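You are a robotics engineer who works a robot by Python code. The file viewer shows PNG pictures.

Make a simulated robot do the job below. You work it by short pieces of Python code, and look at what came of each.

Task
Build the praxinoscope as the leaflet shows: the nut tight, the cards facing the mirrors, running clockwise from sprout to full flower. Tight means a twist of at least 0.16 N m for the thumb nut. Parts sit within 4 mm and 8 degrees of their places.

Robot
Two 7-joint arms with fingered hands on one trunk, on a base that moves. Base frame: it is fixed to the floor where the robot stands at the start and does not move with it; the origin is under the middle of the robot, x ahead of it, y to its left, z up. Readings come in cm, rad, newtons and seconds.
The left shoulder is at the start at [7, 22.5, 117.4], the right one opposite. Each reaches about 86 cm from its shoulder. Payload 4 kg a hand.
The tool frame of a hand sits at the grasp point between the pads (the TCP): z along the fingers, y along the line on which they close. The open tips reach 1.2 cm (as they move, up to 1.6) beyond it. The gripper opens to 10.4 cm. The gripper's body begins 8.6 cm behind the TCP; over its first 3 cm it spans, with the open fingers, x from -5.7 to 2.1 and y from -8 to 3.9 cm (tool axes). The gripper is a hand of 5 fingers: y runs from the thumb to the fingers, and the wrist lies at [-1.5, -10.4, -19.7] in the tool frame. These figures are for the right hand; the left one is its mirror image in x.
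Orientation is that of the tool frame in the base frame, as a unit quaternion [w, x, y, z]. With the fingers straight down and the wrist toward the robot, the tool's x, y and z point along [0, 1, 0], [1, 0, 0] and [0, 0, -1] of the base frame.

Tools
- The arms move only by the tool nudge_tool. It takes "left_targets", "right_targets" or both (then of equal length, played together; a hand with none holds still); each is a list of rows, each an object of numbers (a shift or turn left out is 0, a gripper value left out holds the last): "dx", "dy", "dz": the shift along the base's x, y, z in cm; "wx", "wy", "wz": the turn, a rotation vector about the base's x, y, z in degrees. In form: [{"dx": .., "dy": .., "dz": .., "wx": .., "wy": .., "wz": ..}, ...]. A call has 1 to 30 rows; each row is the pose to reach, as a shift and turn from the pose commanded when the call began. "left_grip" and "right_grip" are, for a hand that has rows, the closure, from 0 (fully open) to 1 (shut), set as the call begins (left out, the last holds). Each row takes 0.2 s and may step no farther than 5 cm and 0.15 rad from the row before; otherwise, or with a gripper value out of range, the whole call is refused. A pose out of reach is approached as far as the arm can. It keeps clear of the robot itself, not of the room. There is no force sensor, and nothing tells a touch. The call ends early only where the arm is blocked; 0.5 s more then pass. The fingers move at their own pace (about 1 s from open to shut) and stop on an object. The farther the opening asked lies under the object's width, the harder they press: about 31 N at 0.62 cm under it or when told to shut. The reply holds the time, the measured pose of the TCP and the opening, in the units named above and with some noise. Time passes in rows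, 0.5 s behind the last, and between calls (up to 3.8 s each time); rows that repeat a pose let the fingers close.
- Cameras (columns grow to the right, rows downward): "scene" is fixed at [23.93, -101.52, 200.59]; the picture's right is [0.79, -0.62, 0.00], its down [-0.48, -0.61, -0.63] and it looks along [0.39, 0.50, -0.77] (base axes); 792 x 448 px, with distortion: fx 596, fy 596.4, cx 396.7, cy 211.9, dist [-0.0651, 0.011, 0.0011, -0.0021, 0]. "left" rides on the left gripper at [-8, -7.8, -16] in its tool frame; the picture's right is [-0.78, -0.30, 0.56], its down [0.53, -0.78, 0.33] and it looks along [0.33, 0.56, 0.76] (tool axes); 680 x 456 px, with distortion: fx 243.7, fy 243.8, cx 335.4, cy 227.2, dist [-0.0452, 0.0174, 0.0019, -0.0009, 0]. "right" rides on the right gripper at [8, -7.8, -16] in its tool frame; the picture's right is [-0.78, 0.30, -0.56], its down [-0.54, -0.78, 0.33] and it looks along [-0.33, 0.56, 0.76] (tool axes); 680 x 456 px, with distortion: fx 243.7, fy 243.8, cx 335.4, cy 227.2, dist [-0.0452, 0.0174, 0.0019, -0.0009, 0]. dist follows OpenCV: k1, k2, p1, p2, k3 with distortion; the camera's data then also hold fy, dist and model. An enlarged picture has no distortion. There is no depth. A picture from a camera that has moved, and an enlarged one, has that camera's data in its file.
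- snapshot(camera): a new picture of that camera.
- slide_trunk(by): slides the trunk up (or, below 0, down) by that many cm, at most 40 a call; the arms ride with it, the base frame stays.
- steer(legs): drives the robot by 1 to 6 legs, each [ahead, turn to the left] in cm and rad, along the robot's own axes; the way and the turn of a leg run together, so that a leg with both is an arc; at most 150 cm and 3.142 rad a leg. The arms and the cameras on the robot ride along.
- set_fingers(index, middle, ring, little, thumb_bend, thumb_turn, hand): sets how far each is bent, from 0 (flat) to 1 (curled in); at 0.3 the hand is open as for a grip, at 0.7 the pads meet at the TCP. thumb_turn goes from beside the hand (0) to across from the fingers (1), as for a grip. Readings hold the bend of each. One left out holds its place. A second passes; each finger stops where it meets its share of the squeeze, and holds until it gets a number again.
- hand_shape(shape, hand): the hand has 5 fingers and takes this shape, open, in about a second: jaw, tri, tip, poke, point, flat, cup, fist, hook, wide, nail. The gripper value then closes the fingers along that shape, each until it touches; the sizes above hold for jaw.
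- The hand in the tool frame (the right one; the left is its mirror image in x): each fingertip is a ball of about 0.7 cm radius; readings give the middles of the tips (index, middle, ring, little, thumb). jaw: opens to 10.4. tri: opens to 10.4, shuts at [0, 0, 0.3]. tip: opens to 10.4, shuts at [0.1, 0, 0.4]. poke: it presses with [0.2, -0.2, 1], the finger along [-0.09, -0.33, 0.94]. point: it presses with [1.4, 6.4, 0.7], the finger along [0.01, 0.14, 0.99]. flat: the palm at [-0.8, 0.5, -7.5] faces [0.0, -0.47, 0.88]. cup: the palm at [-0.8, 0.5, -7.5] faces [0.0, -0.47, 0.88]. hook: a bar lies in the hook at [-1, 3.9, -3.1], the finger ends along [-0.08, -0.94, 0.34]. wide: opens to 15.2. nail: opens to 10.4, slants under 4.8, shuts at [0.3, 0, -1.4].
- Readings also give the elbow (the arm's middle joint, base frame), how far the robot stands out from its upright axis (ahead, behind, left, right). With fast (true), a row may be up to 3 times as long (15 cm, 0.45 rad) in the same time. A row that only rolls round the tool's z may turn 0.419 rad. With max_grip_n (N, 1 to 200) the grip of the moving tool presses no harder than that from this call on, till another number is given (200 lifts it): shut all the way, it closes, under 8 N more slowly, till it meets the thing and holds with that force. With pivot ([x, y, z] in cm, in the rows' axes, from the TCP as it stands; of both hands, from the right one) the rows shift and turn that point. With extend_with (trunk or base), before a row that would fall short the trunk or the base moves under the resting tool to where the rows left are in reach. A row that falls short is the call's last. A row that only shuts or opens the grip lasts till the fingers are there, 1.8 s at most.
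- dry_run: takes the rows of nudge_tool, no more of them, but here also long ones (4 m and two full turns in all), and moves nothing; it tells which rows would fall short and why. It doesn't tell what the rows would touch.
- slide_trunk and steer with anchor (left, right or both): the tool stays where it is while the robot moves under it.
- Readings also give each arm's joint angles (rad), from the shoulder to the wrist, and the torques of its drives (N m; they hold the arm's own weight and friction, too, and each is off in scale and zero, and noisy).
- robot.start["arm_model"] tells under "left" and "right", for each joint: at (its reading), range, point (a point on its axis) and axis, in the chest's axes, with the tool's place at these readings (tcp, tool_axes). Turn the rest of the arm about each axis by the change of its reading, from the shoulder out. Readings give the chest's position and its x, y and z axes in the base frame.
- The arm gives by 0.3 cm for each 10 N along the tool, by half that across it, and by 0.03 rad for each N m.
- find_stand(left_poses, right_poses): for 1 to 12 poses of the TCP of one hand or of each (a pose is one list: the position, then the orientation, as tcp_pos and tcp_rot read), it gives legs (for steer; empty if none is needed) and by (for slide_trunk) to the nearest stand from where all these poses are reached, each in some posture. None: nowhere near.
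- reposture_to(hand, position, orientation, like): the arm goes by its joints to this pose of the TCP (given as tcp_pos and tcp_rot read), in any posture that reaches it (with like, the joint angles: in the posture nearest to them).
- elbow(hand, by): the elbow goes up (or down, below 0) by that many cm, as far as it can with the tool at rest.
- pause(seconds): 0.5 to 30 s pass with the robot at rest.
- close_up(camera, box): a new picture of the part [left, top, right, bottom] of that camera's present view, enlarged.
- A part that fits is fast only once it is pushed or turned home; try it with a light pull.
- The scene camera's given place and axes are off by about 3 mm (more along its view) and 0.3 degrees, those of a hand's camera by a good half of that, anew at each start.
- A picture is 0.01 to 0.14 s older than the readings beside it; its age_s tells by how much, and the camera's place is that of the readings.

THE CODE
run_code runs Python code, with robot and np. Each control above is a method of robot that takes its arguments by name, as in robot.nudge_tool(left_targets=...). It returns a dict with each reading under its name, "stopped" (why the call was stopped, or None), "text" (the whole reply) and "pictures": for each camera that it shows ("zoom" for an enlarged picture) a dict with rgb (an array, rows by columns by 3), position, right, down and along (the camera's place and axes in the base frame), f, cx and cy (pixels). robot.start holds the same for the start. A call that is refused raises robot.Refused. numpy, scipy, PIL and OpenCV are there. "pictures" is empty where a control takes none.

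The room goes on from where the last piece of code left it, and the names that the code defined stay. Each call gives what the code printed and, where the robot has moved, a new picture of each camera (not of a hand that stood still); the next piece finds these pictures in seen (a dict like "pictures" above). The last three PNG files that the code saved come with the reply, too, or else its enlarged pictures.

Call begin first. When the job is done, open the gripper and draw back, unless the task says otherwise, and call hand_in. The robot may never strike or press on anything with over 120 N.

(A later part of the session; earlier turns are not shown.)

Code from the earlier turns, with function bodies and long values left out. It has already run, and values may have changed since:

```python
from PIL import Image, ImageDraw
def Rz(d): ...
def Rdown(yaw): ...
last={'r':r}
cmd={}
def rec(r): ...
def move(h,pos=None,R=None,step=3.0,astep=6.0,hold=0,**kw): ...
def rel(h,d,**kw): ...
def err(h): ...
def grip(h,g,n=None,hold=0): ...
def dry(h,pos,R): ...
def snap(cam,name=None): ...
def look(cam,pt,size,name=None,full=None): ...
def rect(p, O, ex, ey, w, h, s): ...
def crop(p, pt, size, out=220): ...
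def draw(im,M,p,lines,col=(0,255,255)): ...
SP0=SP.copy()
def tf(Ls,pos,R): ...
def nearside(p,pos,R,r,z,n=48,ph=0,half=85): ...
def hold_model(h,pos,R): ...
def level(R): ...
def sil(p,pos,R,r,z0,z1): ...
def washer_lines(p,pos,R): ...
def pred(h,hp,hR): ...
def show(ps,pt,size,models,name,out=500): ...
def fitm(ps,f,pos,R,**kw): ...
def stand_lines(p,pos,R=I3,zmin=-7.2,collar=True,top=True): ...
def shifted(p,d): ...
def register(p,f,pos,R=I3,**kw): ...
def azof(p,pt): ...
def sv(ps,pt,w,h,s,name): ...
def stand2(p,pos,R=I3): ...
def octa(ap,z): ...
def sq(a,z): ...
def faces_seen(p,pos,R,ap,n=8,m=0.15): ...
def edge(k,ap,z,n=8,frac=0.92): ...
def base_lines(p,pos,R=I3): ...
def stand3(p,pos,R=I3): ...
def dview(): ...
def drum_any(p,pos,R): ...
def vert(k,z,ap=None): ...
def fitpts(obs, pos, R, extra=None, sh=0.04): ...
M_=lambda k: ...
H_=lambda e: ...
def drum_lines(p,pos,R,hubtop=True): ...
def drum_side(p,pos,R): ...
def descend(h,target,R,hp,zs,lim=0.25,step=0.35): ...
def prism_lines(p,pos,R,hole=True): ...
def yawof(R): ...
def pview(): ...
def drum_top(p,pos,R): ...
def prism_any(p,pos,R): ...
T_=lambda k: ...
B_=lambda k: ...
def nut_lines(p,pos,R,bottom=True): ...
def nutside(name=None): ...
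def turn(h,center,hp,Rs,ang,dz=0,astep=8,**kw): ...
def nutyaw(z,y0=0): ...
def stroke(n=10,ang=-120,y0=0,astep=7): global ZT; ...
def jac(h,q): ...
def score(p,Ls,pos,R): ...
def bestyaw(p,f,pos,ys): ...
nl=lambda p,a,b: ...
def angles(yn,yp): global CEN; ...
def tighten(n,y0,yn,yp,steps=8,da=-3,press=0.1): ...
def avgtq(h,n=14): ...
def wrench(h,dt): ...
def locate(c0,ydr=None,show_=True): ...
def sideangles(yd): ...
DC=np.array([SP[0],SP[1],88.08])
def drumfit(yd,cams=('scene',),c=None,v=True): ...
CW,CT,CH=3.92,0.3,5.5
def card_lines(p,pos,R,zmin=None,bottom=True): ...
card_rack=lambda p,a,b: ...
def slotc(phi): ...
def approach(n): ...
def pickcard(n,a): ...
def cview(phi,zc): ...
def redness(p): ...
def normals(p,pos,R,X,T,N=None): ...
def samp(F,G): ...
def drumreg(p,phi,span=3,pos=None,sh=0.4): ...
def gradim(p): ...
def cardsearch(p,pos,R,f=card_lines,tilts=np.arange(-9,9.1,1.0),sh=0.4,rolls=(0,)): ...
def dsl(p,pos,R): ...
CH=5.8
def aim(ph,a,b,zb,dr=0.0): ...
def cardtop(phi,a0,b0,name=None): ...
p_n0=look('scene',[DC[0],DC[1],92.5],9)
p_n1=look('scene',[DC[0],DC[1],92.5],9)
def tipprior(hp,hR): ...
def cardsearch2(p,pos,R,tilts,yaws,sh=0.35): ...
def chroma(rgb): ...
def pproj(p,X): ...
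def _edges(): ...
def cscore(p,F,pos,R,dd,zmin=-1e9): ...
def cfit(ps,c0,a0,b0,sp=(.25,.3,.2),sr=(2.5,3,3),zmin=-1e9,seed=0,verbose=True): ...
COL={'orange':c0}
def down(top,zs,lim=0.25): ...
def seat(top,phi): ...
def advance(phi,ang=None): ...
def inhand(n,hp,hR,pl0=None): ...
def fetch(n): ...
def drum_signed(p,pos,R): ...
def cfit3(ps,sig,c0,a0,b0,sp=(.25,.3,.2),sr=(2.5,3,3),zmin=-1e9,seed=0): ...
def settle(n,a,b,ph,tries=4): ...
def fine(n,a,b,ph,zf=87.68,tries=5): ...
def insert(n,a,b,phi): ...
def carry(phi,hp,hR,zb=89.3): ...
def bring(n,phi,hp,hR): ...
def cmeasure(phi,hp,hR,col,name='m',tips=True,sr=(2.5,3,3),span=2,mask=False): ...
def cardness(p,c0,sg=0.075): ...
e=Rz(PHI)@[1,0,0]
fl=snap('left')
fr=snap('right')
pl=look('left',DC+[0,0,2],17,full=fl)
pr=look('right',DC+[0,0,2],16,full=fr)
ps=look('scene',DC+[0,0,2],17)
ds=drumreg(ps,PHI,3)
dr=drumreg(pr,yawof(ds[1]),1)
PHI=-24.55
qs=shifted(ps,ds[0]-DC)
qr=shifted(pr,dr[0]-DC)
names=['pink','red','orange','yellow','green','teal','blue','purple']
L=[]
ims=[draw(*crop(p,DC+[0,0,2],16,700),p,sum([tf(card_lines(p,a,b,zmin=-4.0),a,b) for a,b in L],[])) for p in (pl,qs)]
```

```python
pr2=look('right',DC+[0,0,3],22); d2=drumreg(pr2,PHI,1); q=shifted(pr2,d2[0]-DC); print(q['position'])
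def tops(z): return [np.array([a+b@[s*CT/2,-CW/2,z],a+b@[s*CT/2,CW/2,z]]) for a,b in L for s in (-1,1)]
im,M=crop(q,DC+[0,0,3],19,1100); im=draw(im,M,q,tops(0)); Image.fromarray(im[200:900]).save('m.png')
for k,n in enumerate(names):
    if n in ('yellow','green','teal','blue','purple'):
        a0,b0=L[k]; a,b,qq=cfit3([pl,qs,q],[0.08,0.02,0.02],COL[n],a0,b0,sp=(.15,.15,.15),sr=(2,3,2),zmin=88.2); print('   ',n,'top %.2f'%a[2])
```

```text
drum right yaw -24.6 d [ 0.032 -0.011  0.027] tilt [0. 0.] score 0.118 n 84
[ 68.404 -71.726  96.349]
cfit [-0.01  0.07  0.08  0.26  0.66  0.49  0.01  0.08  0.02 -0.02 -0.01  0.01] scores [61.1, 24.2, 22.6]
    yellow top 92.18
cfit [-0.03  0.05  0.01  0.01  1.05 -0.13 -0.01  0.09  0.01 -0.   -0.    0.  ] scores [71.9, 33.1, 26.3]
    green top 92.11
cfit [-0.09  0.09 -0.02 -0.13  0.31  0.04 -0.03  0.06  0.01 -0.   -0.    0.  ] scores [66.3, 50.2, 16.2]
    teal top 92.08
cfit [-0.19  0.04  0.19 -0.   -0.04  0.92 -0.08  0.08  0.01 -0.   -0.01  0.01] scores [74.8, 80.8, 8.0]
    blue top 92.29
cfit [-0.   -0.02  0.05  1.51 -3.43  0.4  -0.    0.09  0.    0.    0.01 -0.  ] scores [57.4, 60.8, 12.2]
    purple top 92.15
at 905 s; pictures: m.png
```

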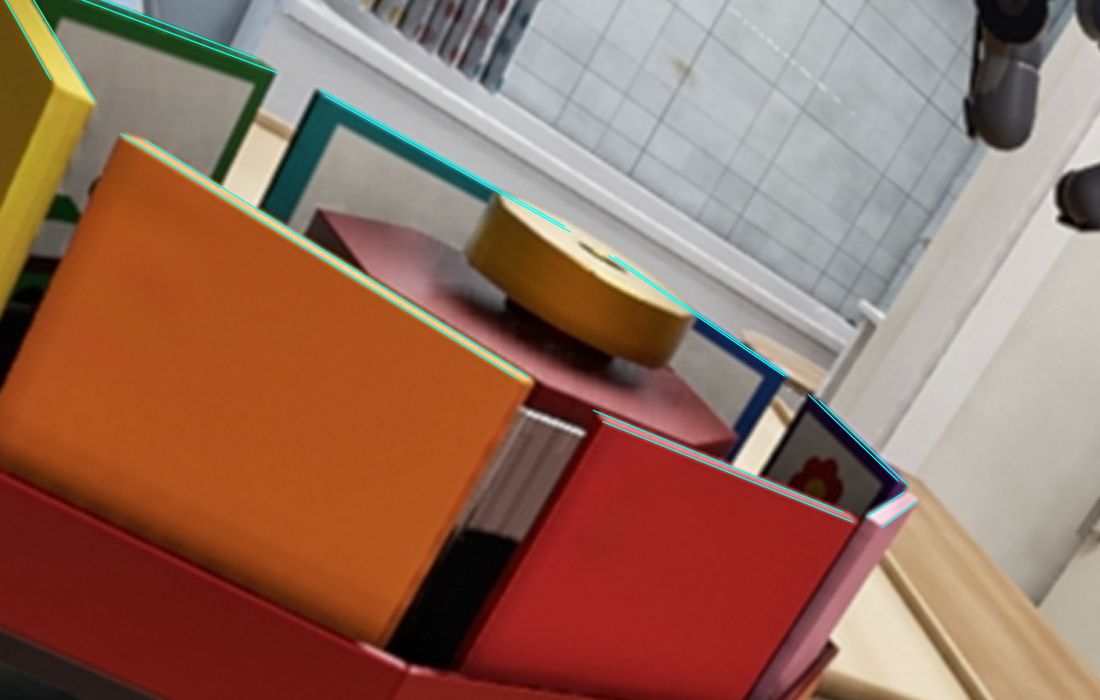

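```python
pn=look('scene',[DC[0],DC[1],92.5],9)
ims=[crop(p,[DC[0],DC[1],92.6],5,450)[0] for p in (p_n0,p_n1,pn)]; Image.fromarray(np.hstack(ims)).save('n.png')
print(dry('right',cmd['right'][0]+[0,-3,13],cmd['right'][1]))
rel('right',[-1,-4,13],step=2.0); rel('right',[-12,-12,3],step=3.0,hold=1); print(err('right'),last['r']['right_elbow'])
p=look('scene',[97,-50,89],36,'s'); p=look('left',[97,-50,89],34,'l')
```

```text
every row is in reach
right fingertips at the last pose, as now bent (base frame): [[82.8, -63.4, 103.1], [82.0, -67.3, 106.3], [83.1, -68.7, 106.7], [83.8, -69.9, 107.1], [80.9, -66.2, 106.0]]
(array([ 0.168, -0.03 , -0.137]), array([-0.217,  0.02 , -0.117])) [30.82, -90.47, 109.46]
at 909 s; pictures: scene, right, n.png, s.png, l.png
```

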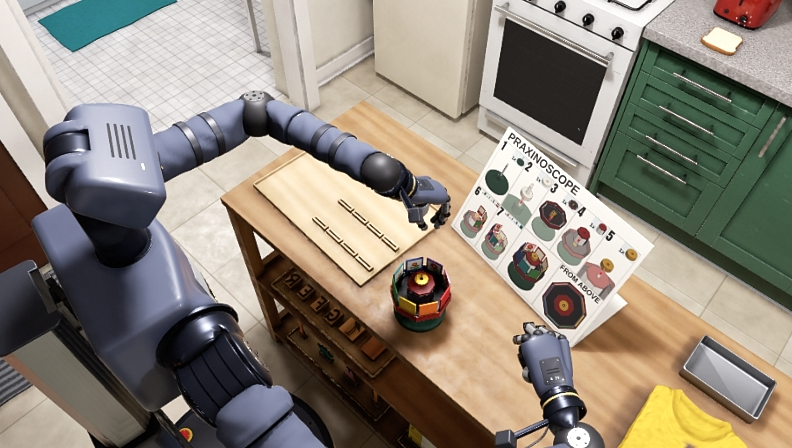

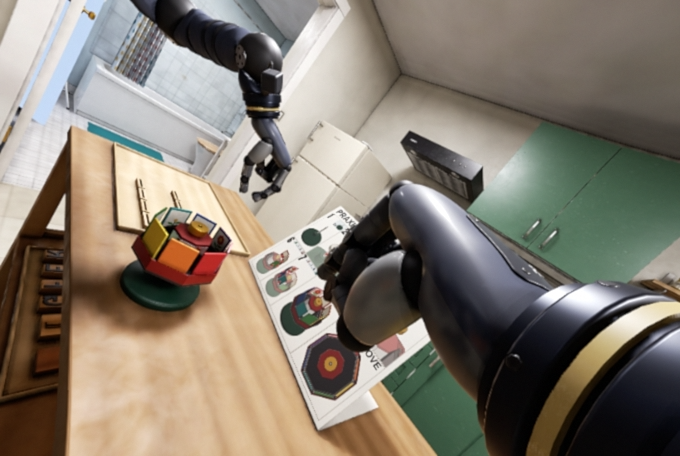

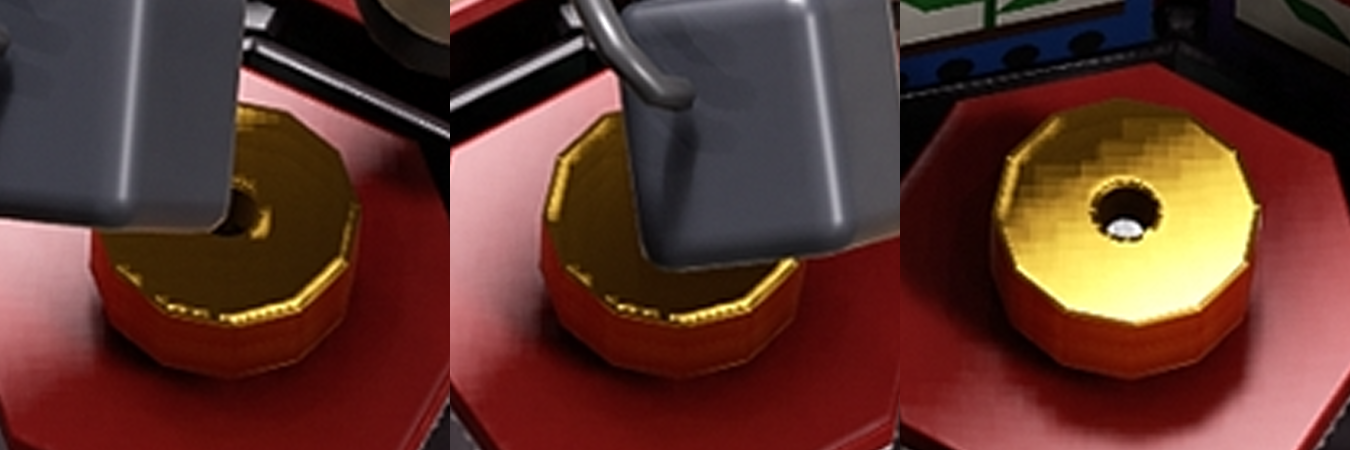

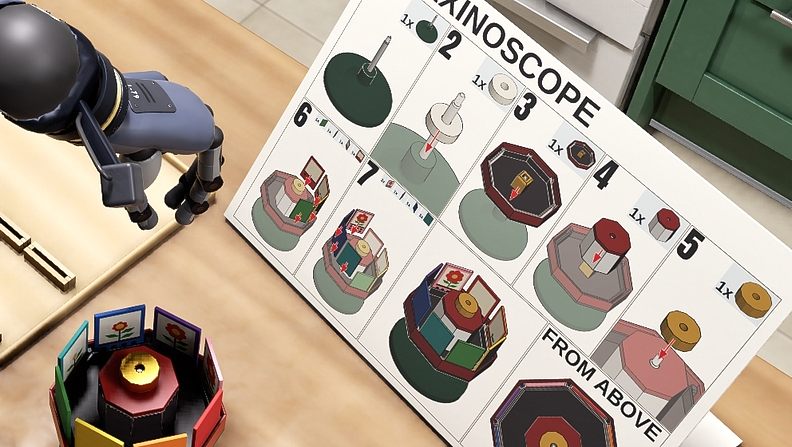

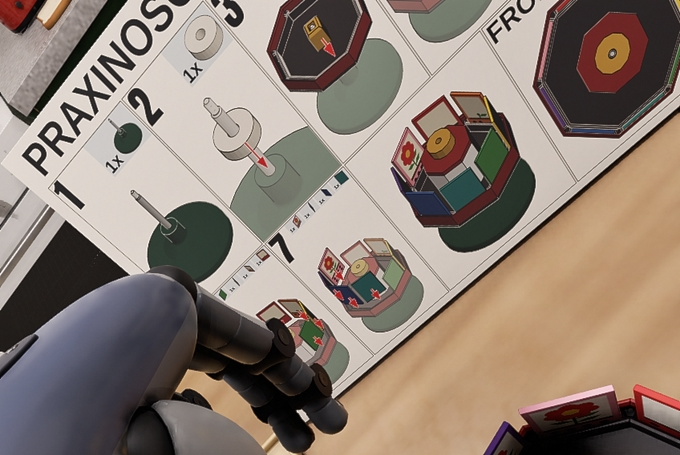

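```python
rel('left',[0,2,7],step=2.0); rel('left',[-13,22,1],step=3.0,hold=1)
rec(robot.hand_shape(shape='jaw',hand='left')); rec(robot.hand_shape(shape='jaw',hand='right'))
grip('left',0.0,hold=1); grip('right',0.0,hold=1)
r=rec(robot.pause(seconds=3)); print(r['left_tcp_pos'],r['left_grip_width'],r['right_tcp_pos'],r['right_grip_width'])
ps=look('scene',DC+[0,0,0],22,'s'); ds=drumreg(ps,PHI,2); print('stand from first place %.2f'%np.linalg.norm(ds[0][:2]-SP0[:2]))
look('right',DC+[0,0,-1],20,'r');
```

```text
[64.12, -20.3, 108.37] 9.59 [69.8, -76.8, 106.27] 10.1
drum scene yaw -24.0 d [-0.044 -0.136 -0.045] tilt [0. 0.] score 0.154 n 94
stand from first place 4.38
at 923 s; pictures: scene, right, left, s.png, r.png
```

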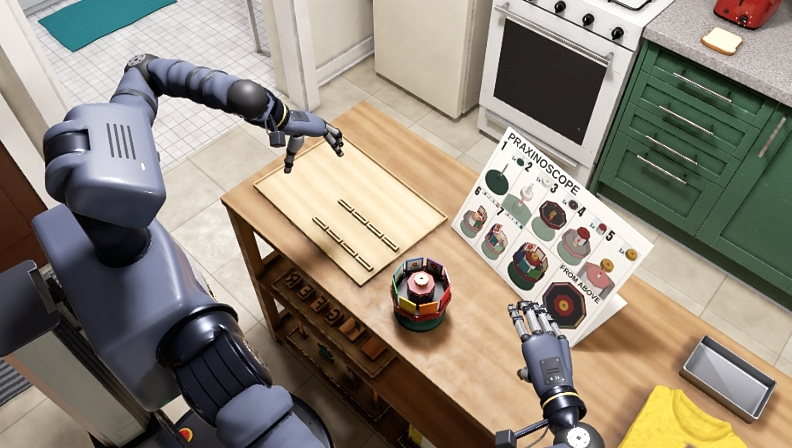

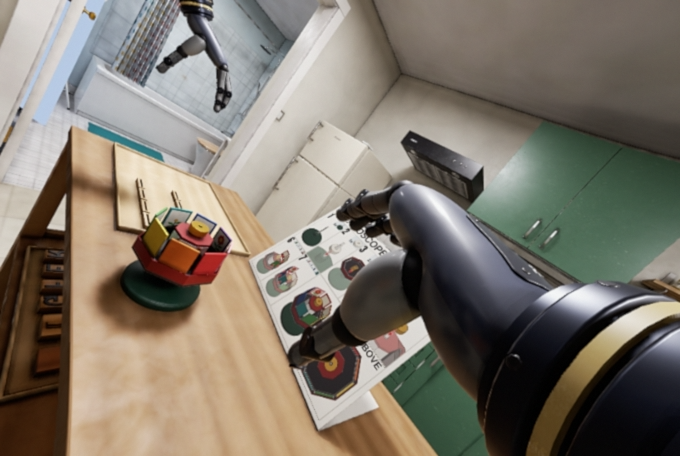

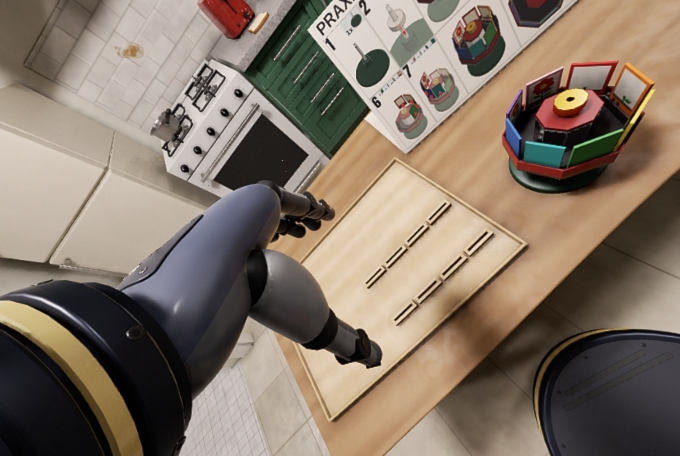

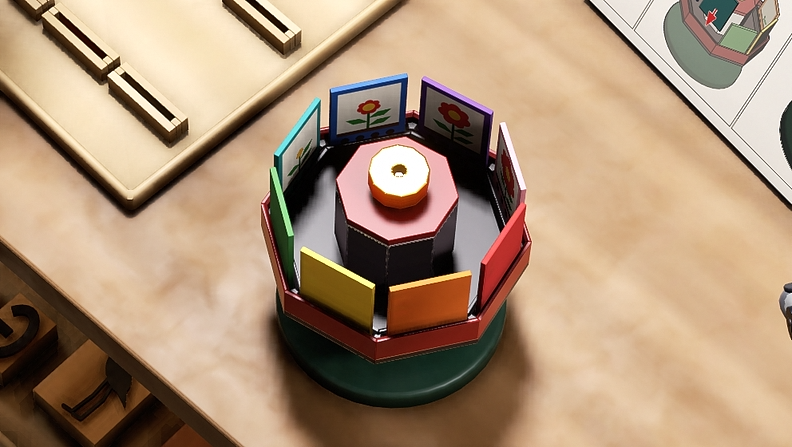

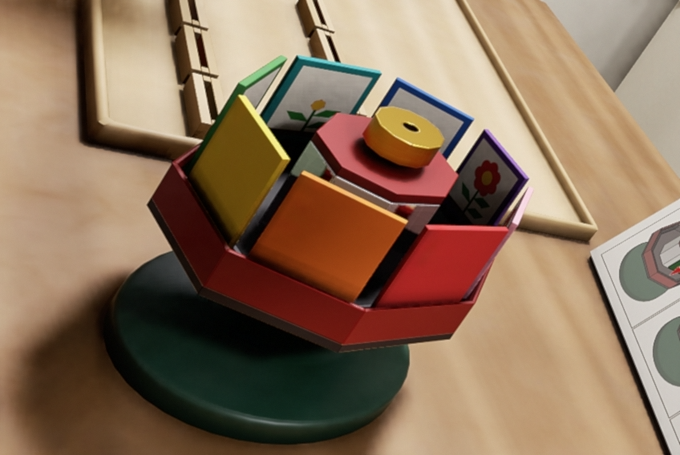

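Request:
hand_in()

```text
Handed in.
```

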